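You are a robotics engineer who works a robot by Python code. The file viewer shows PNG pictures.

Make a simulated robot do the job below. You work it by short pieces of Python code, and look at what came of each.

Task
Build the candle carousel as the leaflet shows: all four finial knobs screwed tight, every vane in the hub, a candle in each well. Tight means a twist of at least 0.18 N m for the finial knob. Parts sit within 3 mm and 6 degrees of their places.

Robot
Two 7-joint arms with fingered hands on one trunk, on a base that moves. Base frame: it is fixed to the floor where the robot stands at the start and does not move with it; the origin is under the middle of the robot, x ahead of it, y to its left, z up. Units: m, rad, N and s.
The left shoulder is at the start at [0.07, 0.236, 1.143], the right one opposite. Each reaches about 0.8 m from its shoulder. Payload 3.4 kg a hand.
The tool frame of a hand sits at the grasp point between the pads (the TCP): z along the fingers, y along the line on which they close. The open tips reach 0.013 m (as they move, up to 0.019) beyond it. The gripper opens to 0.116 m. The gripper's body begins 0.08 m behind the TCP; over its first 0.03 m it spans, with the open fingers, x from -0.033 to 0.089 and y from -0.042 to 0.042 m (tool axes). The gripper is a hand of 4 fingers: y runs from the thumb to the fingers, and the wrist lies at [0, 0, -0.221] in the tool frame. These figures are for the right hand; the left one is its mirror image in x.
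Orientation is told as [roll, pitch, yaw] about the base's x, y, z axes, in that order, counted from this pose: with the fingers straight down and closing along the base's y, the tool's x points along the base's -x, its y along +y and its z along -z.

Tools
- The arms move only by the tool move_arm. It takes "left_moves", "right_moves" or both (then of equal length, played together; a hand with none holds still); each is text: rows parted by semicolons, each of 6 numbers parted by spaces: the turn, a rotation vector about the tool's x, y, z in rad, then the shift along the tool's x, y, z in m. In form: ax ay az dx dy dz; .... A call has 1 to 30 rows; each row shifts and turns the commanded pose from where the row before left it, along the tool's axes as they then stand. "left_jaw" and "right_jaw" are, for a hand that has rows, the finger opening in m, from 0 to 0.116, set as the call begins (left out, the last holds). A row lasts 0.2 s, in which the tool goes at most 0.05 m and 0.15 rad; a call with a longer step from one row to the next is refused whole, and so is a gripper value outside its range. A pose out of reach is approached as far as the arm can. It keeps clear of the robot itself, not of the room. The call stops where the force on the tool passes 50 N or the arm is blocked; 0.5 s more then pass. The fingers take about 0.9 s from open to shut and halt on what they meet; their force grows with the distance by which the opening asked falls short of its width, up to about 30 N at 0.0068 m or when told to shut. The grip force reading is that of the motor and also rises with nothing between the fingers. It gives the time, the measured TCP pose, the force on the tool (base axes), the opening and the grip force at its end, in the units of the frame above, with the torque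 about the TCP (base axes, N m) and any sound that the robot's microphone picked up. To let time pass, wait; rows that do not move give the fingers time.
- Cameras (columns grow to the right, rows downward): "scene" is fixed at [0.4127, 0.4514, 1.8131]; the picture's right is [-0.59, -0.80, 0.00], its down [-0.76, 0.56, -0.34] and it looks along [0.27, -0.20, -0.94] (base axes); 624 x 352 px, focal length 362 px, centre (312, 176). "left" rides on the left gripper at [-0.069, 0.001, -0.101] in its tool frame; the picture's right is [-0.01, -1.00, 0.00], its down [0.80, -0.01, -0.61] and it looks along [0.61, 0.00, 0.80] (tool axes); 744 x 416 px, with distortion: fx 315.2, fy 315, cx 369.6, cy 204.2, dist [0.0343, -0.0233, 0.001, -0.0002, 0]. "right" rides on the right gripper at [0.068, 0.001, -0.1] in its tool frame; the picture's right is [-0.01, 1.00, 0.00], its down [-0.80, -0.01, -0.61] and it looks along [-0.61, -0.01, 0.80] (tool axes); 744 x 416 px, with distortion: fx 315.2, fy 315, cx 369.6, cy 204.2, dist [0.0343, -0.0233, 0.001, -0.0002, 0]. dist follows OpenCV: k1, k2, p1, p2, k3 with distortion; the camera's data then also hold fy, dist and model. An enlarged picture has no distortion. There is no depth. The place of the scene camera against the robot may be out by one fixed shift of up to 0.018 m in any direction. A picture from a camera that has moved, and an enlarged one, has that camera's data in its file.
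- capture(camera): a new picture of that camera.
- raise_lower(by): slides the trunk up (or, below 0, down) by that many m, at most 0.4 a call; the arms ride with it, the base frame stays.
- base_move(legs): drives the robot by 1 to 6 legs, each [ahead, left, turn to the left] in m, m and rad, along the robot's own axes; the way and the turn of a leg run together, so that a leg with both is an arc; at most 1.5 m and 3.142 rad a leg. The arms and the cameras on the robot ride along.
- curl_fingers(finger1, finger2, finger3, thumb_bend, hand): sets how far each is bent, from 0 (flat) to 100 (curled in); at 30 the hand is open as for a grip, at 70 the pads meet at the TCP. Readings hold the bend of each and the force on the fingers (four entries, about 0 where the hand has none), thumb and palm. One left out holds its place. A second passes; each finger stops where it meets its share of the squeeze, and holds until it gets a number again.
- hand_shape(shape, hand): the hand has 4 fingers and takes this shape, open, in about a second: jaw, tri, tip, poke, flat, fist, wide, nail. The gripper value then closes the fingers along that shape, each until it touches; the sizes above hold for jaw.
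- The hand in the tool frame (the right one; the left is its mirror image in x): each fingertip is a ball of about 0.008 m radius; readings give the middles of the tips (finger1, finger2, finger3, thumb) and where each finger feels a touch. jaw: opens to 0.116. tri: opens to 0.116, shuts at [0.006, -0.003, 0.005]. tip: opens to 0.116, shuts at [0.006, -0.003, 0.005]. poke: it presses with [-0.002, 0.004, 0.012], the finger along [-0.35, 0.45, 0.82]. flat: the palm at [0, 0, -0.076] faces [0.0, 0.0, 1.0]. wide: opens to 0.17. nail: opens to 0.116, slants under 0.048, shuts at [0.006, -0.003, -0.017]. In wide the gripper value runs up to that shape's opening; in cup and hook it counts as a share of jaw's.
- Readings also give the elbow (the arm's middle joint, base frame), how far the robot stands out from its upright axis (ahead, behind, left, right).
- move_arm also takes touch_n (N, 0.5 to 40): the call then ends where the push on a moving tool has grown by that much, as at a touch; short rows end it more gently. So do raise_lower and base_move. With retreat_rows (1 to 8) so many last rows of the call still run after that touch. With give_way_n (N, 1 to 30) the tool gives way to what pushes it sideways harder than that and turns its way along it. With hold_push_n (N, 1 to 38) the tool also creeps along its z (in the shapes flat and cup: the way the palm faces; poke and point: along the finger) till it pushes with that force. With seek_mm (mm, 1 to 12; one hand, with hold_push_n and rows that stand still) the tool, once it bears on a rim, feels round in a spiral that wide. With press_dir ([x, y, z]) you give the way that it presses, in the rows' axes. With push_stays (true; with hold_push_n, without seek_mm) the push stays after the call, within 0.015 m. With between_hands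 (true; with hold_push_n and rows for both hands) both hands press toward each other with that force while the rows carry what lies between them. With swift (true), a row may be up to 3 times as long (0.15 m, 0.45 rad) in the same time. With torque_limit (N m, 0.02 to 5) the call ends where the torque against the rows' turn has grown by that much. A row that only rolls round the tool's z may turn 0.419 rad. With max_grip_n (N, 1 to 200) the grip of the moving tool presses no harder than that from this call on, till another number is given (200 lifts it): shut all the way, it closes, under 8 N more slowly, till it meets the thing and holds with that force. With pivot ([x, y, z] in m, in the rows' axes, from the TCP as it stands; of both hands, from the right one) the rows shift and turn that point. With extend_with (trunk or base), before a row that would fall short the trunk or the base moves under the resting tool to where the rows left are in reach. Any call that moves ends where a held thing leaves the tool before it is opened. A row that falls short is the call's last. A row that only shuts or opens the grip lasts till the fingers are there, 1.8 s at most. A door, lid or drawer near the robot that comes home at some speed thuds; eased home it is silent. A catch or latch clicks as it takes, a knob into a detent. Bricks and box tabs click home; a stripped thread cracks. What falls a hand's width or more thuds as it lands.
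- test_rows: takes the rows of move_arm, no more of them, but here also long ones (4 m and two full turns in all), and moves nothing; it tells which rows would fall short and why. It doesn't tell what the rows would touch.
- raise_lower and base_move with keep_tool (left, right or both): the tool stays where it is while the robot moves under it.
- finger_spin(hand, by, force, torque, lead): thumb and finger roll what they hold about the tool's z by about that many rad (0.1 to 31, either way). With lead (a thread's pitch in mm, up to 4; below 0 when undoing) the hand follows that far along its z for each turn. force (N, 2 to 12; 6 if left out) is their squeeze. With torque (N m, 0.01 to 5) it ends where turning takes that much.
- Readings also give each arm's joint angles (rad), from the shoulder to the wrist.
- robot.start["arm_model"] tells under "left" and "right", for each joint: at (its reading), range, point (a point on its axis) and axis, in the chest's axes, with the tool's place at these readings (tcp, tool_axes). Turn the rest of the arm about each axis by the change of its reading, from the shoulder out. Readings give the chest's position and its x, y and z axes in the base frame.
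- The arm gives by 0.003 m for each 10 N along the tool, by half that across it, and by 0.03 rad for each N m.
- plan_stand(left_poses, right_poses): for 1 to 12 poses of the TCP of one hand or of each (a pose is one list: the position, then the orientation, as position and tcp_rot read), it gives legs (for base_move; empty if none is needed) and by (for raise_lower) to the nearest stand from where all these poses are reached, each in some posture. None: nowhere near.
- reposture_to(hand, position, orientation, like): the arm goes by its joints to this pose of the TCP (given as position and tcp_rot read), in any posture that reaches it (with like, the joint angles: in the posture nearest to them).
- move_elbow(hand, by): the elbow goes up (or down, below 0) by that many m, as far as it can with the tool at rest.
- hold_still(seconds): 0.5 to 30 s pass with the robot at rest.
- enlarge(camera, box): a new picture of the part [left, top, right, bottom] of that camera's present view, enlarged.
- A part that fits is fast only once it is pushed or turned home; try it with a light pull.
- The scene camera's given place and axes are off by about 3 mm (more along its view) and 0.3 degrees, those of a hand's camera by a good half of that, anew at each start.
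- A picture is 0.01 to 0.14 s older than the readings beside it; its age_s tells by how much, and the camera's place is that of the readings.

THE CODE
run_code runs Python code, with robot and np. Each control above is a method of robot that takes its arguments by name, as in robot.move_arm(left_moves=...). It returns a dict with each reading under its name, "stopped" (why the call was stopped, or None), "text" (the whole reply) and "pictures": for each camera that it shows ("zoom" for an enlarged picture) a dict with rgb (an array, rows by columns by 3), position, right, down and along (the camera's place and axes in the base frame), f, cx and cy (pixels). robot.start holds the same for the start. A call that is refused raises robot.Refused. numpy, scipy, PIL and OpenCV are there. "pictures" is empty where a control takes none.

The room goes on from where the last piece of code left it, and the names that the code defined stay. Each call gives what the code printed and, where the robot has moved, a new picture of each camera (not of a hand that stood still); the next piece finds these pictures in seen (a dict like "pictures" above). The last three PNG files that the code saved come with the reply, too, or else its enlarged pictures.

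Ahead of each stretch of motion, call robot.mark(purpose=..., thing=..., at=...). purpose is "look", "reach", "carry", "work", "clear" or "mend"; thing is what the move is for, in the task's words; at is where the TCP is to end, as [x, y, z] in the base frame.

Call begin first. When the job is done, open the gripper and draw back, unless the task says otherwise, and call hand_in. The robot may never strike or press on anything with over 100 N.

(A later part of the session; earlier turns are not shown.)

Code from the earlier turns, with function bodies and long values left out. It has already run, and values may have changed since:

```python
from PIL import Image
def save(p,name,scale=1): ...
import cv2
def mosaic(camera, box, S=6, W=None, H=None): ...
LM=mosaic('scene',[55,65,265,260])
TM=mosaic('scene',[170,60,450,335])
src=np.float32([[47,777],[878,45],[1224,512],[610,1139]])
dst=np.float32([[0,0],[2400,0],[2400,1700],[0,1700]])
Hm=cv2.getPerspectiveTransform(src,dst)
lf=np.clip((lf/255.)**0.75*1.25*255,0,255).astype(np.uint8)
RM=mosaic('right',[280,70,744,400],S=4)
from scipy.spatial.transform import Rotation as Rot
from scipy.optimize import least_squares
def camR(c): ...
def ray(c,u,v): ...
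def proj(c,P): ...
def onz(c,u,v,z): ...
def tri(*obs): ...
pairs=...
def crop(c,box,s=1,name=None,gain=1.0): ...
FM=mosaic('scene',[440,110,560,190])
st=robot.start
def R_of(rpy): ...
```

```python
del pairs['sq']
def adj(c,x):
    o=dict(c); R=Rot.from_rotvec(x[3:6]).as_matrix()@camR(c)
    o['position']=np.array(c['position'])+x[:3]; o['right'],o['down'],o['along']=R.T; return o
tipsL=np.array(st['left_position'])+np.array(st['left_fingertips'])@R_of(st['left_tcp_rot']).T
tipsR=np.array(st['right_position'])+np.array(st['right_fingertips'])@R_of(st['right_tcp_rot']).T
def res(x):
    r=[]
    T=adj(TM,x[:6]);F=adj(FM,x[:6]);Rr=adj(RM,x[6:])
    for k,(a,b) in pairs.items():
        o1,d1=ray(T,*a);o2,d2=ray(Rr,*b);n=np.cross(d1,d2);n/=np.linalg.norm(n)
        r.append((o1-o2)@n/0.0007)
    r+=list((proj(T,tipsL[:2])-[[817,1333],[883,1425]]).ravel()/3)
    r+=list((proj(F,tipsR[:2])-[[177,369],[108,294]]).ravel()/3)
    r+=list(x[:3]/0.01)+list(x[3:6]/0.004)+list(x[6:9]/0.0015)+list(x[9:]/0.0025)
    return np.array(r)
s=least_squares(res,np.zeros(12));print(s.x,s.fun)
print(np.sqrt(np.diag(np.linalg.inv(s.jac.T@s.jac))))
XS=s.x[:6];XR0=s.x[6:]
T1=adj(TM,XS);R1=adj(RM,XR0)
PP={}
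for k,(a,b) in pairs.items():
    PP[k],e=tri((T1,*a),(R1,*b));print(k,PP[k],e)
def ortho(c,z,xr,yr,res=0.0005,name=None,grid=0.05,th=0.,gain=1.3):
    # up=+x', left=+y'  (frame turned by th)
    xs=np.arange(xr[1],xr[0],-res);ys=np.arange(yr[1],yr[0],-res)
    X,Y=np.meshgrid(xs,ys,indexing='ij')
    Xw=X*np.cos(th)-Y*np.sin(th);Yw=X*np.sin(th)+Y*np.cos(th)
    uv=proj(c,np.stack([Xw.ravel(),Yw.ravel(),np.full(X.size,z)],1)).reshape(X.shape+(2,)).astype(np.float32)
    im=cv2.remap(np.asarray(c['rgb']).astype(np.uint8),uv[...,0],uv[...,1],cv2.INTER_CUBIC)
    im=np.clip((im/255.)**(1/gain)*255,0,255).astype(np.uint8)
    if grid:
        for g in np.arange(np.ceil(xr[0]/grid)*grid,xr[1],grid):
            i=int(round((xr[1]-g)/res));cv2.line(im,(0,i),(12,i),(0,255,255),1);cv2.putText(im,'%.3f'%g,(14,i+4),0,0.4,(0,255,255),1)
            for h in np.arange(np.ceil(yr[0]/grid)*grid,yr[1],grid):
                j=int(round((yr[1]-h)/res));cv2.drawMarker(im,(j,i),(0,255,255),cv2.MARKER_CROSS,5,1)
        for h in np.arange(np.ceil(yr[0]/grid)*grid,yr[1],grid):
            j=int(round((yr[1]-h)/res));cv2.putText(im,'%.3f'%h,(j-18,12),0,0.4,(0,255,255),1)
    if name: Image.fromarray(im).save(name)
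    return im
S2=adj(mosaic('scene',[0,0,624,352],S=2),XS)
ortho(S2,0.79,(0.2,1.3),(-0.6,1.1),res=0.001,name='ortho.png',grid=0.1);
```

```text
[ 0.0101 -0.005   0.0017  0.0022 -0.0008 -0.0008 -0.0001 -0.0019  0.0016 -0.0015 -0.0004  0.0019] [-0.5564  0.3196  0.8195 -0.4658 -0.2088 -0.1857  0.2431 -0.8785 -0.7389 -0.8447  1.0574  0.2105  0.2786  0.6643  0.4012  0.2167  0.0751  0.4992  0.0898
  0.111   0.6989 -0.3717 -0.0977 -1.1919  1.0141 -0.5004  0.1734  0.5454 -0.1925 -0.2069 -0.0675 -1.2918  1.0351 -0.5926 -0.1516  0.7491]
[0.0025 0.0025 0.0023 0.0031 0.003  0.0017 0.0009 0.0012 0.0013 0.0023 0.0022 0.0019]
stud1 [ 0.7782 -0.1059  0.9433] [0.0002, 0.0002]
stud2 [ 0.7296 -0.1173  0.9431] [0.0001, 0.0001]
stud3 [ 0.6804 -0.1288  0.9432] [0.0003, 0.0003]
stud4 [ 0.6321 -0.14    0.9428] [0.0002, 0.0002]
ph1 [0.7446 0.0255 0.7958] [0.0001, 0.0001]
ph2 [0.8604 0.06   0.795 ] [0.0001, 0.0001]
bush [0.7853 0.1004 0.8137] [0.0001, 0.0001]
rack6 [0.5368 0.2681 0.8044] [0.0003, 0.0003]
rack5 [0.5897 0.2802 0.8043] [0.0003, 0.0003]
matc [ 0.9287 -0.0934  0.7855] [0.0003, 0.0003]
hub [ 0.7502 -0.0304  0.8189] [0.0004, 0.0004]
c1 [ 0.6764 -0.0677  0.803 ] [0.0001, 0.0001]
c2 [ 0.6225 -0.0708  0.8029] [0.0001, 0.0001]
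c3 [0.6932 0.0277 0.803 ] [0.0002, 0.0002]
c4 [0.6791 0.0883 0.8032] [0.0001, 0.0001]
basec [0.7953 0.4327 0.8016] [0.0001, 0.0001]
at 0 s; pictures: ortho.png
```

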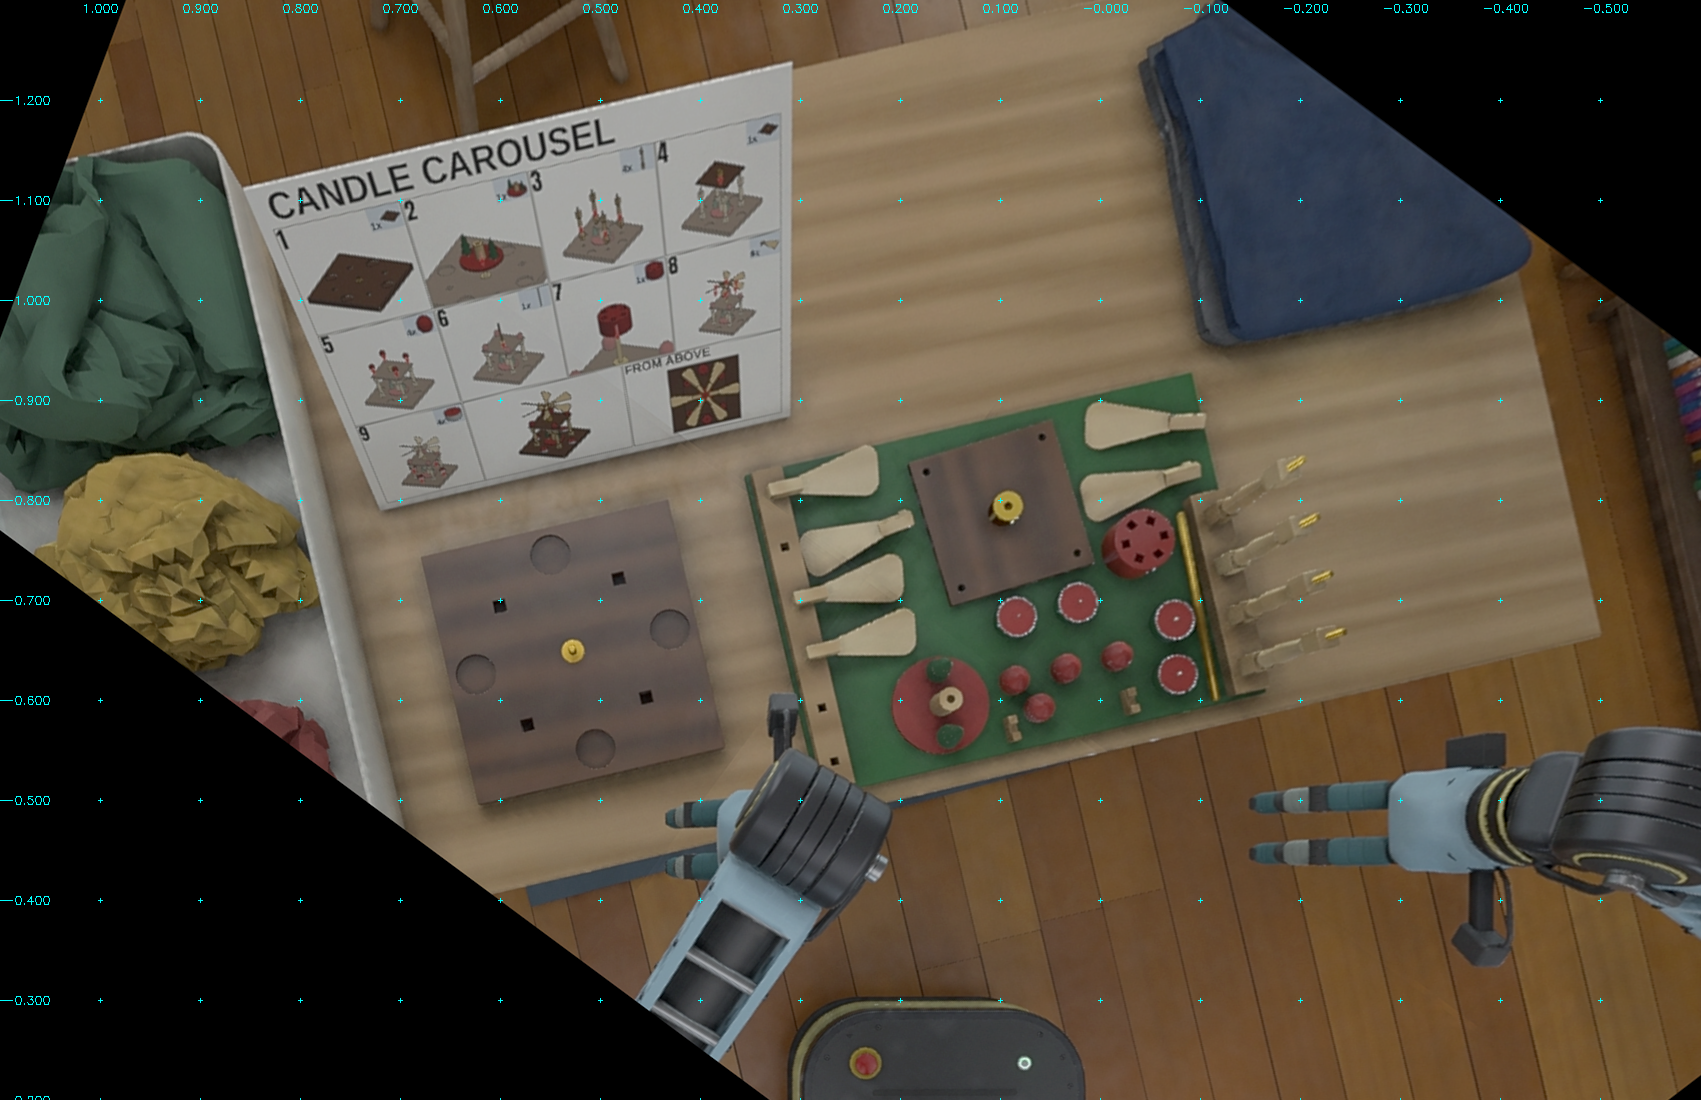

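```python
TH=np.radians(13.1)
RT=Rot.from_euler('z',TH).as_matrix()
def W(u,v,z): return RT@np.array([u,v,z])
def UV(P): return np.asarray(P)@RT
for k in PP: print(k,UV(PP[k]))
R0c=st['pictures']['right']
for name,(a,b) in {'shelf edge':(440,81),'shelf r':(665,36),'shelf l':(270,124),'table edge':(440,117),'leg top':(262,92)}.items():
    print(name,[UV(onz(R0c,a,b,z)) for z in (0.0,0.1,0.2,0.3,0.4,0.78)])
for a,b in [(440,272),(465,261),(505,283),(395,315),(420,285)]: print('base',[onz(S2,2*a,2*b,z) for z in (0.1,0.2,0.3)])
AM=st['arm_model']
def fk(h,q,full=False):
    m=AM[h];R=np.eye(3);t=np.zeros(3);pts=[];axs=[]
    for i in range(7):
        p=np.array(m['point'][i]);a=np.array(m['axis'][i]);a=a/np.linalg.norm(a)
        pts.append(R@p+t);axs.append(R@a)
        Ri=Rot.from_rotvec(a*(q[i]-m['at'][i])).as_matrix()
        t=R@(p-Ri@p)+t;R=R@Ri
    P=R@np.array(m['tcp'])+t;Rt=R@np.array(m['tool_axes']).T
    return (P,Rt,np.array(pts),np.array(axs)) if full else (P,Rt)
rng=np.random.default_rng(0)
for h in('right',):
    lo,hi=np.array(AM[h]['range']).T
    for q4 in (0.035,0.2,0.4,0.6,0.8,1.0):
        q=np.array(AM[h]['at']);q[3]=q4;P,Rt,pts,ax=fk(h,q,1);print(q4,np.linalg.norm(pts[5]-pts[1]))
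ortho(T1,0.79,(0.52,0.92),(-0.36,0.54),res=0.0005,name='orthoT.png',grid=0.05,th=TH);
save(mosaic('left',[0,0,744,416],S=2),'l2.png');save(mosaic('right',[0,0,744,416],S=2),'r2.png');
```

```text
stud1 [ 0.7339 -0.2795  0.9433]
stud2 [ 0.684  -0.2796  0.9431]
stud3 [ 0.6335 -0.2797  0.9432]
stud4 [ 0.5839 -0.2796  0.9428]
ph1 [ 0.731  -0.1439  0.7958]
ph2 [ 0.8516 -0.1365  0.795 ]
bush [ 0.7877 -0.0802  0.8137]
rack6 [0.5836 0.1394 0.8044]
rack5 [0.6379 0.1392 0.8043]
matc [ 0.8834 -0.3014  0.7855]
hub [ 0.7238 -0.1996  0.8189]
c1 [ 0.6434 -0.2193  0.803 ]
c2 [ 0.5902 -0.21    0.8029]
c3 [ 0.6814 -0.1302  0.803 ]
c4 [ 0.6814 -0.068   0.8032]
basec [0.8727 0.2412 0.8016]
shelf edge [array([0.7464, 0.0073, 0.    ]), array([ 0.7134, -0.0067,  0.1   ]), array([ 0.6803, -0.0208,  0.2   ]), array([ 0.6473, -0.0349,  0.3   ]), array([ 0.6143, -0.049 ,  0.4   ]), array([ 0.4888, -0.1025,  0.78  ])]
shelf r [array([0.7764, 0.7351, 0.    ]), array([0.7408, 0.6581, 0.1   ]), array([0.7052, 0.5812, 0.2   ]), array([0.6696, 0.5042, 0.3   ]), array([0.6339, 0.4273, 0.4   ]), array([0.4986, 0.1349, 0.78  ])]
shelf l [array([ 0.7531, -0.6459,  0.    ]), array([ 0.7195, -0.6035,  0.1   ]), array([ 0.6859, -0.5612,  0.2   ]), array([ 0.6523, -0.5188,  0.3   ]), array([ 0.6187, -0.4765,  0.4   ]), array([ 0.491 , -0.3156,  0.78  ])]
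table edge [array([ 0.8791, -0.0061,  0.    ]), array([ 0.8346, -0.019 ,  0.1   ]), array([ 0.7901, -0.0319,  0.2   ]), array([ 0.7456, -0.0449,  0.3   ]), array([ 0.7011, -0.0578,  0.4   ]), array([ 0.5321, -0.1069,  0.78  ])]
leg top [array([ 0.6338, -0.6222,  0.    ]), array([ 0.6105, -0.5819,  0.1   ]), array([ 0.5872, -0.5416,  0.2   ]), array([ 0.5639, -0.5013,  0.3   ]), array([ 0.5406, -0.461 ,  0.4   ]), array([ 0.4521, -0.3078,  0.78  ])]
base [array([ 0.1906, -0.1083,  0.1   ]), array([ 0.2042, -0.0759,  0.2   ]), array([ 0.2177, -0.0436,  0.3   ])]
base [array([ 0.1579, -0.2355,  0.1   ]), array([ 0.1733, -0.1957,  0.2   ]), array([ 0.1888, -0.156 ,  0.3   ])]
base [array([-0.0207, -0.3119,  0.1   ]), array([ 0.0052, -0.2677,  0.2   ]), array([ 0.031 , -0.2235,  0.3   ])]
base [array([0.1739, 0.1788, 0.1   ]), array([0.1884, 0.1944, 0.2   ]), array([0.2029, 0.21  , 0.3   ])]
base [array([0.2027, 0.0041, 0.1   ]), array([0.2155, 0.0299, 0.2   ]), array([0.2284, 0.0557, 0.3   ])]
0.035 0.5779160260666958
0.2 0.5798570540439574
0.4 0.5769363804307347
0.6 0.568266700392646
0.8 0.5539353662530534
1.0 0.5340868780561421
at 0 s; pictures: orthoT.png, l2.png, r2.png
```

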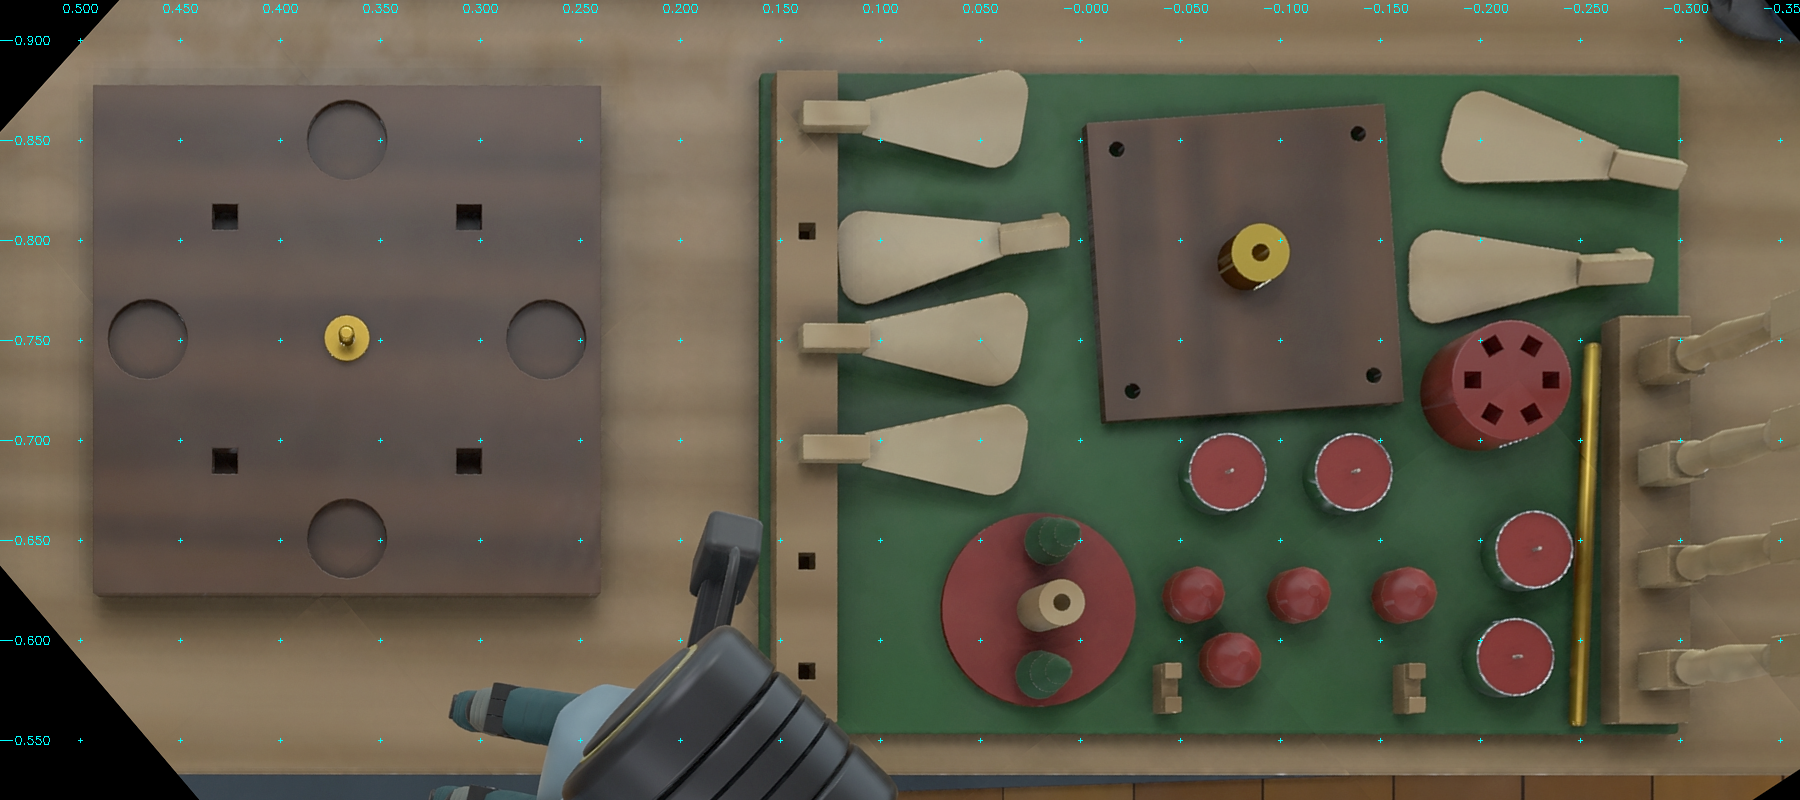

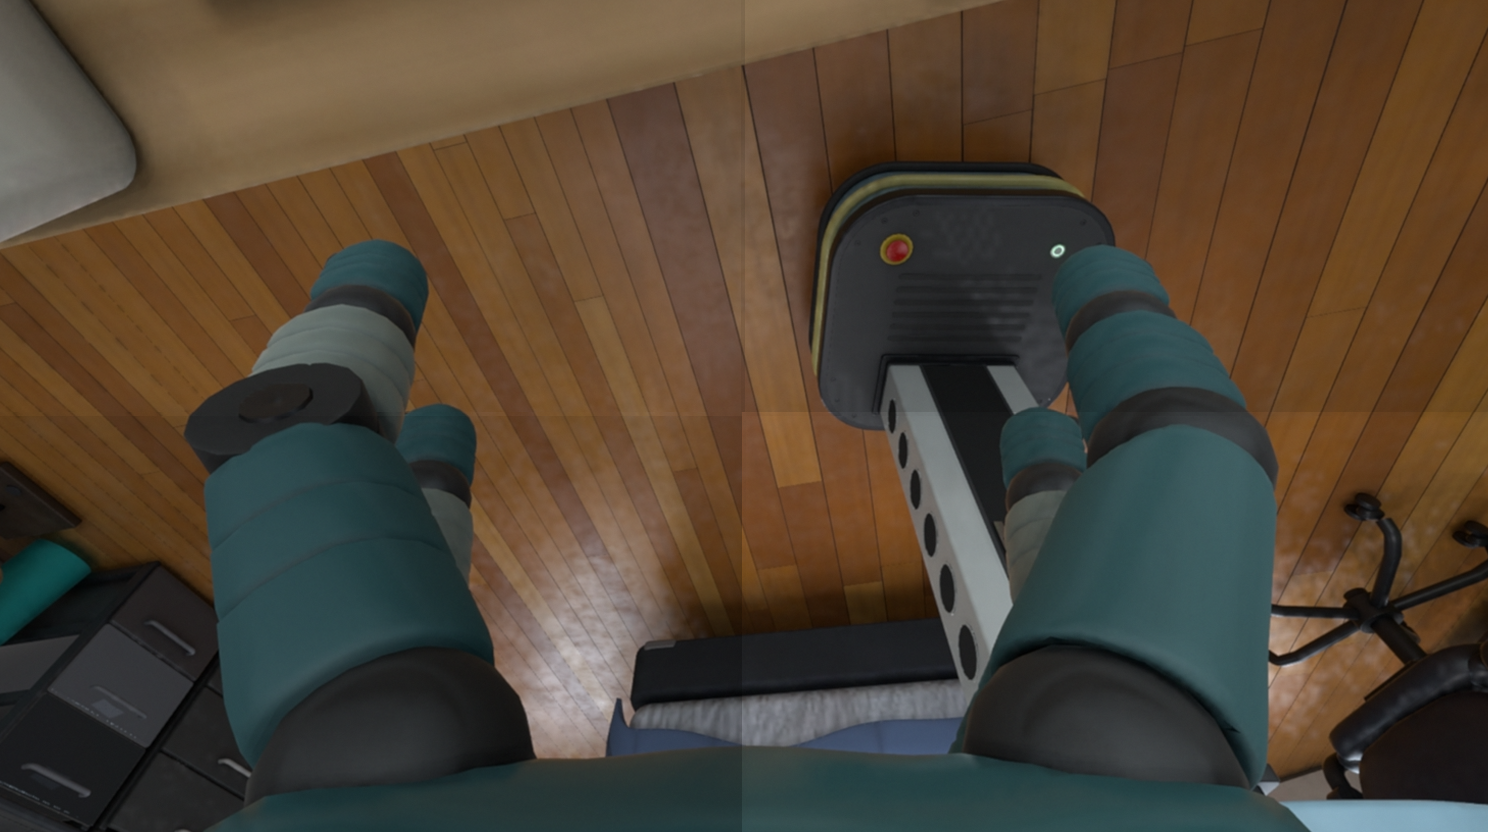

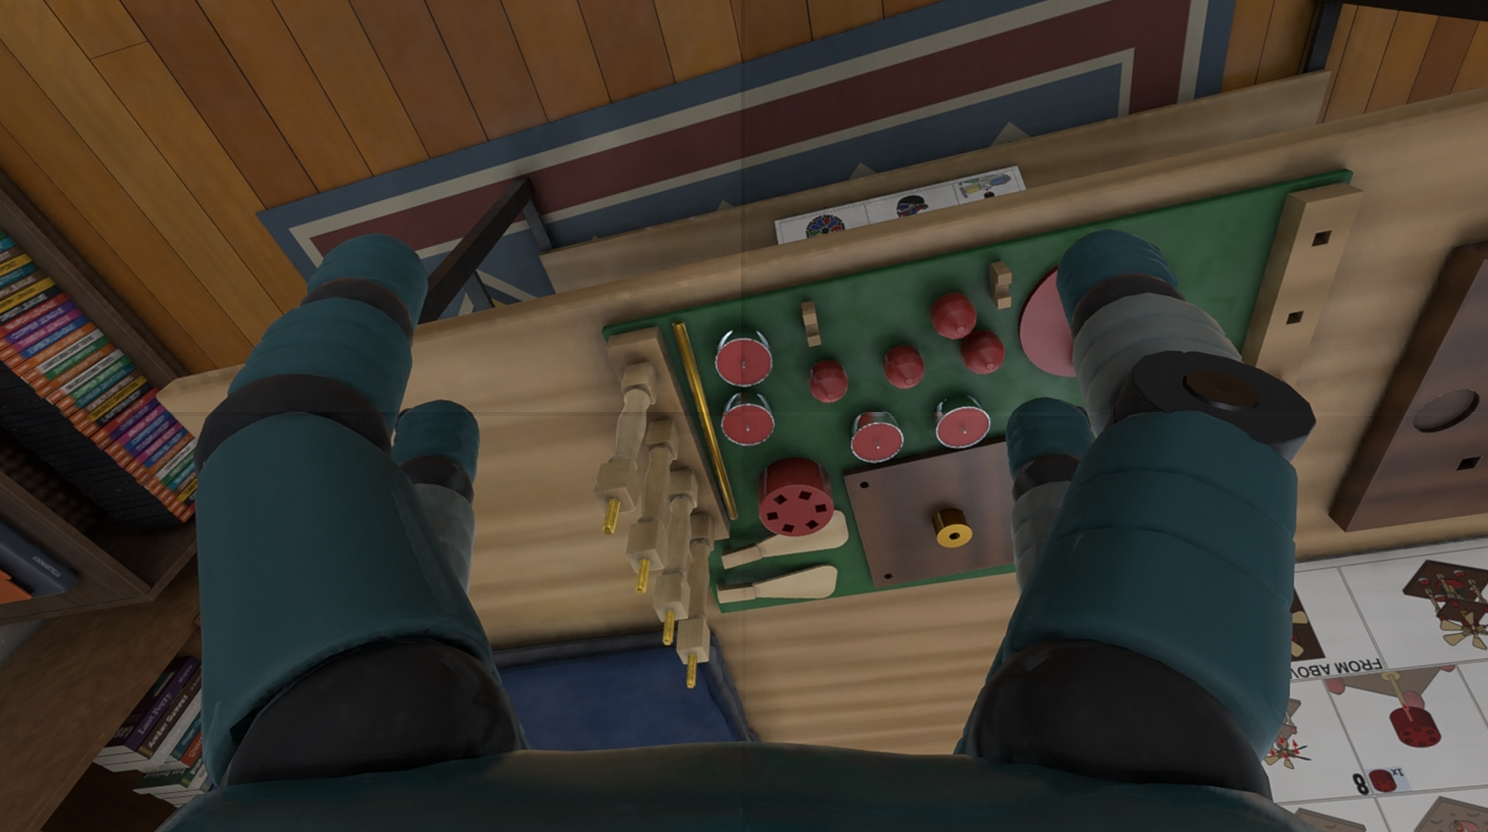

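```python
L0c=st['pictures']['left']
print('basket near bottom',[UV(onz(L0c,a,b,z)) for a,b in[(67,82),(30,25)] for z in (0.78,0.85,0.9)])
for a,b in[(45,190),(100,235),(160,290),(215,348),(0,225)]: print('rim',[UV(onz(S2,2*a,2*b,z)) for z in (0.79,0.9,0.95,1.0,1.05)])
L1=adj(LM,XS)
print('leaflet bottom',UV(onz(L1,1224,512,0.785)),UV(onz(L1,610,1139,0.785)))
for z in (0.95,1.0,1.03,1.06): print('leaflet top',UV(onz(L1,878,45,z)),UV(onz(L1,47,777,z)))
for a,b in[(530,335),(545,290),(600,258)]: print('chest',[onz(S2,2*a,2*b,z) for z in (0.95,1.05,1.15,1.25)])
def ik(h,P,R,q0,it=60,qref=None):
    lo,hi=np.array(AM[h]['range']).T
    q=np.array(q0,float)
    for i in range(it):
        p,Rt,pts,ax=fk(h,q,1)
        e=np.r_[P-p,0.25*Rot.from_matrix(R@Rt.T).as_rotvec()]
        if np.linalg.norm(e)<2e-4: break
        J=np.r_[np.cross(ax,p-pts).T,0.25*ax.T]
        w=np.ones(7)
        for _ in range(3):
            Jw=J*w
            dq=w*(Jw.T@np.linalg.solve(Jw@Jw.T+4e-4*np.eye(6),e))
            bad=((q+dq>hi)&(q>=hi-1e-6))|((q+dq<lo)&(q<=lo+1e-6))
            if not bad.any():break
            w[bad]=0
        dq*=min(1,0.3/max(1e-9,abs(dq).max()))
        q=np.clip(q+dq,lo,hi)
    return q,np.linalg.norm(e)
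def Rdown(yaw): return R_of([0,0,yaw])
def tochest(P,R,stand):
    u,v,hd,zc=stand;Rc=Rot.from_euler('z',hd).as_matrix()
    return Rc.T@(np.array(P)-[u,v,zc]),Rc.T@R
targets={'turn':(0.615,0.02,0.82),'pin':(0.746,0.367,0.84),'col1':(0.734,-0.28,0.91),'col1up':(0.734,-0.28,0.95),'holeFL':(0.807,0.428,0.91),'knobFL':(0.807,0.428,0.98),'knob':(0.587,-0.07,0.8),'farvane':(0.835,-0.28,0.8),'hub':(0.746,0.367,1.03)}
for stand in[(0.33,0.30,0,1.143),(0.34,0.30,0,1.12),(0.31,0.29,0.15,1.143)]:
    print(stand)
    for k,P in targets.items():
        p,R=tochest(P,Rdown(0),stand);q,e=ik('right',p,R,AM['right']['at']);print('  ',k,q.round(2),round(e,4),fk('right',q,1)[2][3].round(2))
```

```text
basket near bottom [array([0.5568, 0.5826, 0.78  ]), array([0.5627, 0.5152, 0.85  ]), array([0.567, 0.467, 0.9  ]), array([0.6137, 0.5776, 0.78  ]), array([0.6086, 0.5111, 0.85  ]), array([0.6049, 0.4637, 0.9   ])]
rim [array([1.3277, 0.6084, 0.79  ]), array([1.2403, 0.5795, 0.9   ]), array([1.2005, 0.5664, 0.95  ]), array([1.1608, 0.5532, 1.    ]), array([1.121 , 0.5401, 1.05  ])]
rim [array([1.096 , 0.5876, 0.79  ]), array([1.0334, 0.5609, 0.9   ]), array([1.005 , 0.5488, 0.95  ]), array([0.9766, 0.5367, 1.    ]), array([0.9481, 0.5245, 1.05  ])]
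rim [array([0.8531, 0.5771, 0.79  ]), array([0.8166, 0.5516, 0.9   ]), array([0.8   , 0.5399, 0.95  ]), array([0.7834, 0.5283, 1.    ]), array([0.7668, 0.5167, 1.05  ])]
rim [array([0.6377, 0.5809, 0.79  ]), array([0.6243, 0.5549, 0.9   ]), array([0.6182, 0.5431, 0.95  ]), array([0.6121, 0.5313, 1.    ]), array([0.6061, 0.5195, 1.05  ])]
rim [array([1.3383, 0.7556, 0.79  ]), array([1.2497, 0.7108, 0.9   ]), array([1.2094, 0.6905, 0.95  ]), array([1.1692, 0.6702, 1.    ]), array([1.1289, 0.6499, 1.05  ])]
leaflet bottom [0.9328 0.1023 0.785 ] [0.933  0.5212 0.785 ]
leaflet top [1.1542 0.0707 0.95  ] [1.1567 0.5446 0.95  ]
leaflet top [1.1171 0.0862 1.    ] [1.1195 0.5327 1.    ]
leaflet top [1.0949 0.0955 1.03  ] [1.0971 0.5256 1.03  ]
leaflet top [1.0726 0.1048 1.06  ] [1.0748 0.5184 1.06  ]
chest [array([0.0904, 0.1009, 0.95  ]), array([0.1288, 0.1408, 1.05  ]), array([0.1673, 0.1808, 1.15  ]), array([0.2057, 0.2207, 1.25  ])]
chest [array([0.1343, 0.0022, 0.95  ]), array([0.1677, 0.0535, 1.05  ]), array([0.201 , 0.1049, 1.15  ]), array([0.2344, 0.1563, 1.25  ])]
chest [array([ 0.106 , -0.1562,  0.95  ]), array([ 0.1426, -0.0866,  1.05  ]), array([ 0.1793, -0.0169,  1.15  ]), array([0.2159, 0.0528, 1.25  ])]
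(0.33, 0.3, 0, 1.143)
   turn [ 0.84  1.53 -1.28  2.48 -1.94  1.33  2.56] 0.0 [ 0.1  -0.51 -0.02]
   pin [ 1.24  0.06 -1.46  1.45 -1.91  1.62  2.94] 0.0 [ 0.33 -0.22 -0.09]
   col1 [ 1.08  1.52 -1.1   1.39 -1.59  1.56  1.43] 0.0 [ 0.11 -0.51 -0.01]
   col1up [ 1.17  1.52 -1.06  1.38 -1.61  1.68  1.43] 0.0 [ 0.11 -0.51 -0.  ]
   holeFL [ 1.43 -0.29 -1.38  0.85 -1.82  1.65  2.69] 0.0001 [ 0.32 -0.13 -0.03]
   knobFL [ 1.57 -0.31 -1.31  0.82 -1.75  1.76  2.68] 0.0001 [ 0.32 -0.13  0.01]
   knob [ 0.77  1.85 -1.37  2.41 -1.88  1.05  2.24] 0.0 [ 0.04 -0.51  0.04]
   farvane [ 1.15  0.93 -1.18  0.58 -1.75  1.4   1.18] 0.0001 [ 0.24 -0.44 -0.06]
   hub [ 1.57  0.   -1.23  1.42 -1.63  1.91  2.98] 0.0001 [ 0.34 -0.21  0.01]
(0.34, 0.3, 0, 1.12)
   turn [ 0.88  1.57 -1.24  2.51 -1.85  1.37  2.54] 0.0061 [ 0.09 -0.51 -0.01]
   pin [ 1.27  0.07 -1.44  1.51 -1.88  1.66  2.98] 0.0 [ 0.33 -0.23 -0.08]
   col1 [ 1.12  1.56 -1.09  1.43 -1.58  1.61  1.44] 0.0 [ 0.1  -0.51 -0.  ]
   col1up [ 1.21  1.55 -1.05  1.41 -1.61  1.74  1.43] 0.0 [ 0.1  -0.51  0.  ]
   holeFL [ 1.46 -0.26 -1.36  0.93 -1.79  1.7   2.74] 0.0 [ 0.32 -0.14 -0.02]
   knobFL [ 1.6  -0.3  -1.29  0.87 -1.72  1.8   2.72] 0.0 [ 0.32 -0.13  0.02]
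   knob [ 0.8   1.94 -1.34  2.48 -1.82  1.07  2.2 ] 0.0 [ 0.02 -0.5   0.05]
   farvane [ 1.14  1.04 -1.16  0.76 -1.74  1.45  1.26] 0.0001 [ 0.22 -0.46 -0.06]
   hub [ 1.55 -0.03 -1.13  1.43 -1.66  2.    3.  ] 0.0002 [ 0.34 -0.2   0.01]
(0.31, 0.29, 0.15, 1.143)
   turn [ 0.8   1.72 -1.3   2.51 -1.91  1.21  2.6 ] 0.0021 [ 0.06 -0.51  0.01]
   pin [ 1.22  0.22 -1.42  1.52 -1.91  1.63  2.98] 0.0 [ 0.32 -0.27 -0.09]
   col1 [ 1.07  1.74 -1.2   1.44 -1.47  1.46  1.42] 0.0 [ 0.05 -0.51  0.02]
   col1up [ 1.14  1.74 -1.13  1.43 -1.5   1.59  1.43] 0.0 [ 0.05 -0.51  0.02]
   holeFL [ 1.41 -0.09 -1.35  0.98 -1.83  1.67  2.76] 0.0001 [ 0.33 -0.18 -0.04]
   knobFL [ 1.54 -0.11 -1.29  0.95 -1.76  1.78  2.76] 0.0001 [ 0.34 -0.18  0.  ]
   knob [ 0.76  2.02 -1.46  2.44 -1.87  0.92  2.26] 0.0001 [ 0.   -0.5   0.07]
   farvane [ 1.04  1.18 -1.18  0.73 -1.63  1.36  1.24] 0.0001 [ 0.18 -0.48 -0.06]
   hub [ 1.46  0.13 -1.11  1.48 -1.73  2.01  3.  ] 0.0032 [ 0.34 -0.25 -0.02]
at 0 s; pictures: none, as the robot has not moved
```

```python
STAND=(0.33,0.30,0,1.143)
CAMP={};CAMR={}
for h in('left','right'):
    c=st['pictures'][h];Rt=R_of(st[h+'_tcp_rot'])
    CAMP[h]=Rt.T@(c['position']-np.array(st[h+'_position']));CAMR[h]=Rt.T@camR(c)
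    print(h,CAMP[h],CAMR[h].T)
tgt=np.array([0.746,0.367,0.89]);out=[]
lo,hi=np.array(AM['left']['range']).T
rng=np.random.default_rng(1)
ch=np.array([STAND[0],STAND[1],STAND[3]])
import time;t0=time.time()
for i in range(2500):
    C=rng.uniform([0.40,0.45,0.98],[0.72,0.8,1.25])
    a=tgt-C;dist=np.linalg.norm(a);a/=dist
    r=np.cross(a,[0,0,1]);r/=np.linalg.norm(r);d=np.cross(a,r)
    roll=rng.uniform(-np.pi,np.pi);pit=rng.uniform(-0.15,0.15)
    Rc=np.stack([r,d,a],1)@Rot.from_euler('zx',[0,0]).as_matrix()@Rot.from_euler('z',roll).as_matrix()@Rot.from_euler('x',pit).as_matrix()
    Rt=Rc@CAMR['left'].T;P=C-Rt@CAMP['left']
    pts=np.array([P+Rt@np.array(x) for x in[(0,.075,.013),(0,-.075,.013),(0,0,-.1),(0,0,-.221),(-.09,0,-.1)]])
    if ((pts[:,0]>0.47)&(pts[:,1]>0.48)&(pts[:,2]<1.06)).any():continue
    if (np.linalg.norm(pts[:,:2]-tgt[:2],axis=1)<0.25).any():continue
    wr=pts[3]-ch
    if np.linalg.norm(wr-[0.067,0.235,0])<0.24: continue
    if wr[1]<0.3 and wr[0]<0.27: continue
    s_=(0.55-0.43)/(C[1]-0.43) if C[1]>0.55 else None
    if s_ and 0.8+s_*(C[2]-0.8)<0.95 and 0.7+s_*(C[0]-0.7)>0.53: continue
    q,e=ik('left',P-ch,Rt,AM['left']['at'],it=40)
    if e>1e-3:continue
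    m=np.minimum(q-lo,hi-q).min()
    el=fk('left',q,1)[2][3]+ch
    out.append((dist,np.degrees(np.arcsin(-a[2])),m,roll,C,P,Rt,q,el))
print(len(out),time.time()-t0)
out.sort(key=lambda o:o[0]+o[1]*0.004-min(o[2],0.15)*0.5)
for o in out[:14]: print(np.round(o[:4],2),o[4].round(2),o[5].round(2),o[6][:,2].round(2),o[7].round(2),o[8].round(2))
```

```text
left [-0.0699  0.0004 -0.1013] [[-0.0098 -1.     -0.0012]
 [ 0.7957 -0.0071 -0.6056]
 [ 0.6056 -0.007   0.7958]]
right [ 0.0697  0.0016 -0.0997] [[-0.0107  0.9999 -0.0013]
 [-0.7952 -0.0093 -0.6063]
 [-0.6063 -0.0054  0.7952]]
81 4.818217754364014
[ 0.47 35.81  0.17 -3.05] [0.58 0.71 1.16] [0.62 0.62 1.09] [ 0.18 -0.24 -0.95] [ 1.37  1.9  -0.79  2.35 -0.97  1.65  0.97] [0.33 0.8  1.18]
[ 0.48 39.36  0.31 -2.53] [0.68 0.73 1.19] [0.7  0.64 1.11] [ 0.4  -0.23 -0.89] [ 1.31  1.79 -0.75  2.2  -1.16  1.51  0.25] [0.36 0.81 1.17]
[ 0.49 38.96  0.19  2.65] [0.51 0.66 1.2 ] [0.57 0.58 1.12] [ 0.05 -0.45 -0.89] [ 1.8   1.85 -1.05  2.32 -0.7   1.8   1.81] [0.34 0.8  1.15]
[ 0.5  37.68  0.25 -2.88] [0.59 0.73 1.2 ] [0.62 0.64 1.12] [ 0.26 -0.24 -0.94] [ 1.41  1.92 -0.72  2.26 -0.95  1.7   0.73] [0.32 0.8  1.18]
[ 0.51 34.04  0.12  2.64] [0.52 0.72 1.17] [0.58 0.64 1.11] [ 0.   -0.5  -0.87] [ 1.82  1.93 -1.2   2.18 -0.75  1.89  1.46] [0.33 0.8  1.14]
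[ 0.51 39.09  0.21 -0.81] [0.64 0.75 1.21] [0.67 0.66 1.14] [ 0.7  -0.71 -0.13] [ 1.81  2.35 -1.58  2.24 -0.36  0.97 -2.17] [0.23 0.75 1.1 ]
[ 0.51 35.82  0.12 -3.03] [0.51 0.71 1.19] [0.57 0.63 1.12] [ 0.26 -0.29 -0.92] [ 1.48  2.18 -0.72  2.39 -0.74  1.66  0.94] [0.26 0.77 1.18]
[ 0.48 41.55  0.11 -3.09] [0.56 0.68 1.21] [0.61 0.6  1.13] [ 0.15 -0.19 -0.97] [ 1.56  1.65 -0.74  2.31 -0.92  1.9   1.36] [0.39 0.81 1.17]
[ 0.51 40.54  0.14  2.33] [0.48 0.64 1.22] [0.55 0.58 1.14] [ 0.03 -0.56 -0.83] [ 2.19  1.88 -1.34  2.31 -0.58  1.86  2.25] [0.35 0.8  1.12]
[ 0.48 36.5   0.06  3.  ] [0.5  0.67 1.18] [0.57 0.59 1.11] [ 0.2  -0.36 -0.91] [ 1.51  2.08 -0.76  2.45 -0.71  1.63  1.36] [0.28 0.78 1.17]
[ 0.54 32.82  0.16  2.61] [0.45 0.72 1.18] [0.53 0.64 1.13] [ 0.14 -0.55 -0.82] [ 1.74  2.23 -1.03  2.27 -0.59  1.85  1.48] [0.25 0.77 1.13]
[ 0.52 39.75  0.26 -1.72] [0.68 0.76 1.22] [0.71 0.67 1.14] [ 0.74 -0.39 -0.55] [ 1.41  2.21 -1.04  2.26 -0.83  0.91 -0.9 ] [0.26 0.77 1.18]
[ 0.52 39.65  0.14 -0.52] [0.61 0.74 1.22] [0.65 0.65 1.16] [ 0.66 -0.75  0.01] [ 1.97  2.42 -1.68  2.26 -0.31  1.05 -2.41] [0.23 0.74 1.07]
[ 0.48 39.26  0.06 -2.82] [0.55 0.69 1.19] [0.6  0.61 1.12] [ 0.3  -0.15 -0.94] [ 1.44  1.93 -0.64  2.45 -0.94  1.68  0.98] [0.32 0.8  1.18]
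at 0 s; pictures: none, as the robot has not moved
```

```python
from scipy.spatial.transform import Slerp
last=dict(robot.start)
def upd(r):
    for k,v in r.items():
        if k not in('pictures','text'): last[k]=v
    return r
def pose(h='right'): return np.array(last[h+'_position'],float),R_of(last[h+'_tcp_rot'])
def poseT(h='right'):
    P,R=pose(h);return RT.T@P,RT.T@R
def rpyT(R): return np.degrees(Rot.from_matrix(R@np.diag([-1,1,-1.])).as_euler('xyz'))
def show(r=None,h='right'):
    P,R=poseT(h)
    print(h,'uvz',P,'rpy',rpyT(R).round(1),'w',last[h+'_grip_width'],'gf',last[h+'_grasp_force'],'F',(RT.T@np.array(last[h+'_wrist_force'])).round(1),'M',last[h+'_moment'],'ff',last[h+'_finger forces'],'q',np.round(last[h+'_joint angles'],2),'zc',last['chest position'][2],'t',last['clock'],'stop',last.get('stopped'))
def curve(pts,rad=0.04):
    pts=[np.array(p,float) for p in pts];out=[pts[0]]
    for i in range(1,len(pts)-1):
        a,b,c=pts[i-1],pts[i],pts[i+1];l1=np.linalg.norm(b-a);l2=np.linalg.norm(c-b)
        if l1<1e-6 or l2<1e-6: continue
        rr=rad[i-1] if hasattr(rad,'__len__') else rad
        r1=min(rr,l1*(0.5 if i>1 else 0.9));r2=min(rr,l2*(0.5 if i<len(pts)-2 else 0.9))
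        p0=b+(a-b)/l1*r1;p2=b+(c-b)/l2*r2
        for t in np.linspace(0,1,15): out.append((1-t)**2*p0+2*t*(1-t)*b+t*t*p2)
    out.append(pts[-1]);out=np.array(out)
    s=np.r_[0,np.cumsum(np.linalg.norm(np.diff(out,axis=0),axis=1))]
    return out,s
def plan(P0,R0,wps,R1=None,rad=0.04,vmax=0.046,wmax=0.135,rspan=(0,1),n=None,rv=None,ease=0.25):
    # poses (table axes) along a rounded path; the turn is spread over rspan of the way
    c,s=curve([P0]+list(wps),rad);L=s[-1]
    if rv is None: rv=np.zeros(3) if R1 is None else Rot.from_matrix(R1@R0.T).as_rotvec()
    rv=np.array(rv,float);ang=np.linalg.norm(rv)
    f=np.linspace(0,1,401)
    Pf=np.stack([np.interp(f*L,s,c[:,k]) for k in range(3)],1) if L>1e-9 else np.tile(P0,(401,1))
    g=np.clip((f-rspan[0])/(rspan[1]-rspan[0]),0,1)
    dt=np.maximum(np.diff(f)*L/vmax,np.diff(g)*ang/wmax)+1e-9;T=np.r_[0,np.cumsum(dt)]
    if n is None:
        n=max(1,int(np.ceil(T[-1]/(1-ease))))
        if n>30: n=30;ease=max(0.0,1-T[-1]/30)
    tt=np.linspace(0,1,2001);v=np.minimum(1,np.minimum(tt,1-tt)/max(ease,1e-3));x=np.cumsum(v);x/=x[-1]
    ff=np.interp(np.interp(np.arange(1,n+1)/n,tt,x)*T[-1],T,f)
    return [(np.array([np.interp(a,f,Pf[:,k]) for k in range(3)]),Rot.from_rotvec(rv*np.interp(a,f,g)).as_matrix()@R0) for a in ff]
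def rows(P0,R0,poses):
    o=[]
    for P,R in poses:
        o.append(' '.join('%.5f'%x for x in np.r_[Rot.from_matrix(R0.T@R).as_rotvec(),R0.T@(P-P0)]));P0,R0=P,R
    return '; '.join(o)
def mark(purpose,thing,P): robot.mark(purpose=purpose,thing=thing,at=[round(float(x),4) for x in RT@np.array(P)])
def go(wps,R1=None,h='right',jaw=None,test=False,mk=None,extra=0,kw={},**pk):
    P0,R0=poseT(h);ps=plan(P0,R0,wps,R1,**pk);ps+= [ps[-1]]*extra
    a={h+'_moves':rows(P0,R0,ps)}
    if test:
        r=robot.test_rows(**a);print(len(ps),r['text']);return r
    if mk: mark(mk[0],mk[1],ps[-1][0])
    if jaw is not None:a[h+'_jaw']=float(jaw)
    r=upd(robot.move_arm(**a,**kw));show(h=h);return r
def Rd(yawdeg): return Rdown(np.radians(yawdeg))
# left resting pose relative to the robot
C=np.array([0.57,0.71,1.17]);a=tgt-C;a/=np.linalg.norm(a);r_=np.cross(a,[0,0,1]);r_/=np.linalg.norm(r_)
Rc=np.stack([-r_,-np.cross(a,r_),a],1)
RLp=Rc@CAMR['left'].T;PLp=C-RLp@CAMP['left'];print(PLp,rpyT(RLp))
print(ik('left',PLp-ch,RLp,AM['left']['at']))
PLw=PLp-[0.33,0.30,0]   # in the base frame while the robot is at its start
PL1=RT.T@PLw;RL1=RT.T@RLp
P0,R0=poseT('left');print(Rot.from_matrix(RL1@R0.T).as_rotvec())
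r=go([PL1],RL1,h='left',test=True)
print({k:v for k,v in r.items() if k!='text'})
```

```text
[0.6135 0.6243 1.0931] [ -0.0983  16.7362 116.5743]
(array([ 1.4155,  1.8764, -0.811 ,  2.3063, -0.9408,  1.7255,  1.0555]), np.float64(4.727864368943342e-05))
[-0.2473  0.2428  2.0183]
21 every row is in reach
left fingertips at the last pose, as now bent (base frame): [[0.217, 0.308, 1.084], [0.233, 0.276, 1.095], [0.351, 0.335, 1.095], [0.335, 0.367, 1.084]]
{'stopped': None, 'every row is in reach': '', 'left fingertips at the last pose, as now bent (base frame)': [[0.217, 0.308, 1.084], [0.233, 0.276, 1.095], [0.351, 0.335, 1.095], [0.335, 0.367, 1.084]], 'pictures': {}}
at 0 s; pictures: scene
```

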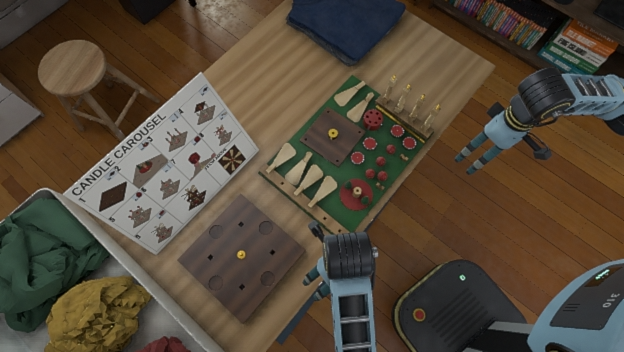

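```python
def go2(wl,Rl,wr,Rr,test=False,kw={},pl={},pr={}):
    Pl,Rl0=poseT('left');Pr,Rr0=poseT('right')
    a=plan(Pl,Rl0,wl,Rl,**pl);b=plan(Pr,Rr0,wr,Rr,**pr);n=max(len(a),len(b))
    a=plan(Pl,Rl0,wl,Rl,**{**pl,'n':n});b=plan(Pr,Rr0,wr,Rr,**{**pr,'n':n})
    A=dict(left_moves=rows(Pl,Rl0,a),right_moves=rows(Pr,Rr0,b))
    if test:
        r=robot.test_rows(**A);print(n,r['text']);return r
    r=upd(robot.move_arm(**A,**kw));show(h='left');show();return r
PR1=RT.T@np.array([0.305,-0.27,0.99]);RR1=RT.T@Rd(0)
r=go2([PL1],RL1,[PR1],RR1,test=True)
if 'every row is in reach' in r['text']:
    mark('reach','turntable',PR1)
    r=go2([PL1],RL1,[PR1],RR1);print(r['text'])
```

```text
21 every row is in reach
left fingertips at the last pose, as now bent (base frame): [[0.217, 0.308, 1.084], [0.233, 0.276, 1.095], [0.351, 0.335, 1.095], [0.335, 0.367, 1.084]]
right fingertips at the last pose, as now bent (base frame): [[0.284, -0.204, 0.985], [0.322, -0.204, 0.985], [0.322, -0.336, 0.985], [0.284, -0.336, 0.985]]
left uvz [0.3497 0.2499 1.0931] rpy [  0.1  16.6 103.7] w 0.116 gf 0.1 F [ 0.3 -0.5  0.5] M [0.01, 0.04, 0.03] ff [0.1, 0.0, 0.0, 0.0, 0.0, 0.0] q [ 1.41  1.89 -0.79  2.32 -0.92  1.73  1.06] zc 1.1435 t 5.3 stop None
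right uvz [ 0.235  -0.3315  0.9903] rpy [ -0.1   0.1 -13. ] w 0.116 gf 0.0 F [ 0.3 -0.5  0.6] M [0.01, -0.05, -0.02] ff [0.0, 0.0, 0.0, 0.0, 0.1, 0.0] q [ 1.71  1.49 -1.42  2.47 -1.33  1.74  2.58] zc 1.1435 t 5.3 stop None
clock: 5.3
left_position: [0.284, 0.3227, 1.0931]
left_tcp_rot: [0.002, 0.29, 2.038]
left_wrist_force: [0.4, -0.4, 0.5]
left_moment: [0.01, 0.04, 0.03]
left_grip_width: 0.116
left_grasp_force: 0.1
left_shape: jaw
left_bend: [30.0, 30.0, 30.0, 30.0]
left_finger forces: [0.1, 0.0, 0.0, 0.0, 0.0, 0.0]
left_fingertips: [[-0.0187, 0.067, 0.0051], [0.0188, 0.0665, 0.005], [0.0183, -0.0656, 0.0046], [-0.0184, -0.0657, 0.0048]]
left_joint angles: [1.408, 1.887, -0.787, 2.318, -0.923, 1.728, 1.065]
left_elbow: [0.007, 0.5009, 1.1745]
right_position: [0.304, -0.2696, 0.9903]
right_tcp_rot: [-0.002, 0.002, 0.001]
right_wrist_force: [0.4, -0.4, 0.6]
right_moment: [0.01, -0.05, -0.02]
right_grip_width: 0.116
right_grasp_force: 0.0
right_shape: jaw
right_bend: [30.0, 30.0, 30.0, 30.0]
right_finger forces: [0.0, 0.0, 0.0, 0.0, 0.1, 0.0]
right_fingertips: [[0.0192, 0.0657, 0.0049], [-0.0193, 0.0651, 0.0048], [-0.0189, -0.0672, 0.0046], [0.0194, -0.0661, 0.0049]]
right_joint angles: [1.71, 1.487, -1.417, 2.473, -1.332, 1.744, 2.576]
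right_elbow: [0.1205, -0.5075, 1.1549]
left joints allow a turn about the tool's z of: [4.189, -2.443]
right joints allow a turn about the tool's z of: [0.349, -5.585]
trunk travel left (down, up): [-0.65, 0.29]
robot x, y, heading: [0.0056, 0.0014, -0.002]
stands out: [0.364, 0.263, 0.573, 0.57]
chest position: [0.0014, 0.0004, 1.1435]
chest axes: [[1.0, 0.0, -0.0011], [0.0, 1.0, -0.0002], [0.0011, 0.0002, 1.0]]
at 5 s; pictures: scene, right, left
```

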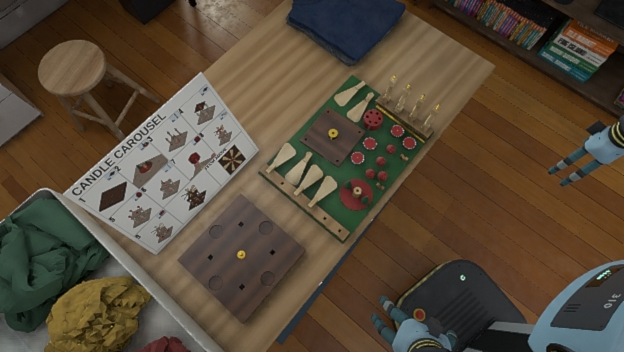

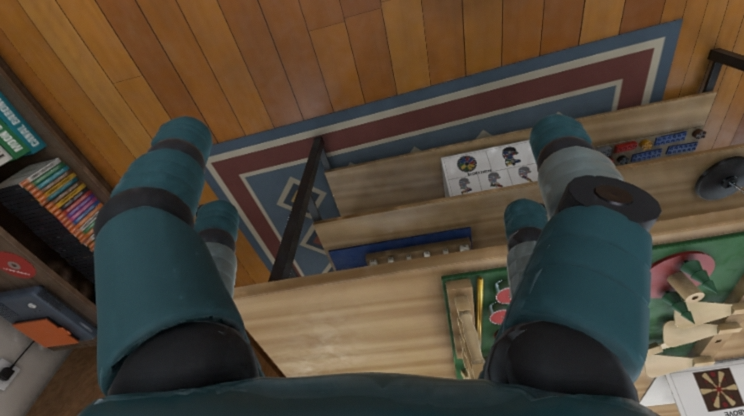

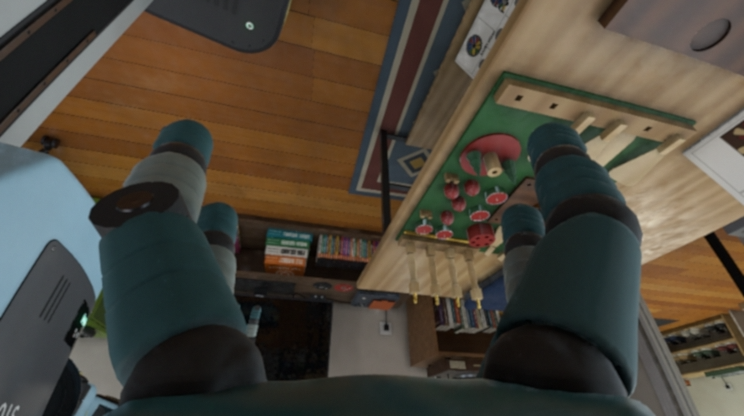

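```python
Rb=seen['right']
print('shelf corner',UV(tri((R0c,270,127),(Rb,325,172))[0]),tri((R0c,270,127),(Rb,325,172))[1])
print('upper shelf',[UV(onz(Rb,313,224,z)) for z in (0.3,0.4,0.45,0.5,0.6)])
TM2=mosaic('scene',[170,60,450,335])
LB=mosaic('left',[380,0,744,320],S=4);save(LB,'lb.png')
RB=mosaic('right',[420,230,744,416],S=5);save(RB,'rb.png')
FM2=mosaic('scene',[360,280,460,352]);FM3=mosaic('scene',[535,125,624,200])
im=np.zeros((450,1140,3),np.uint8);im[:FM2['rgb'].shape[0],:600]=FM2['rgb'];im[:,600:600+FM3['rgb'].shape[1]]=FM3['rgb'];Image.fromarray(im).save('fm.png')
def tipsW(h):
    P,R=pose(h);return P+np.array(last[h+'_fingertips'])@R.T
tipsL2=tipsW('left');tipsR2=tipsW('right')
print(proj(adj(FM2,XS),tipsL2),proj(adj(FM3,XS),tipsR2)+[600,0])
```

```text
shelf corner [ 0.7511 -0.6347  0.0388] [0.0002, 0.0002]
upper shelf [array([ 0.788 , -0.6577,  0.3   ]), array([ 0.7095, -0.6143,  0.4   ]), array([ 0.6703, -0.5926,  0.45  ]), array([ 0.6311, -0.571 ,  0.5   ]), array([ 0.5526, -0.5276,  0.6   ])]
[[487.9323 440.0649]
 [538.5953 327.1782]
 [137.4676 122.7806]
 [ 87.2369 228.8087]] [[771.4415 351.5485]
 [698.1914 278.6182]
 [911.8616 102.092 ]
 [983.9851 171.3624]]
at 5 s; pictures: lb.png, rb.png, fm.png
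```

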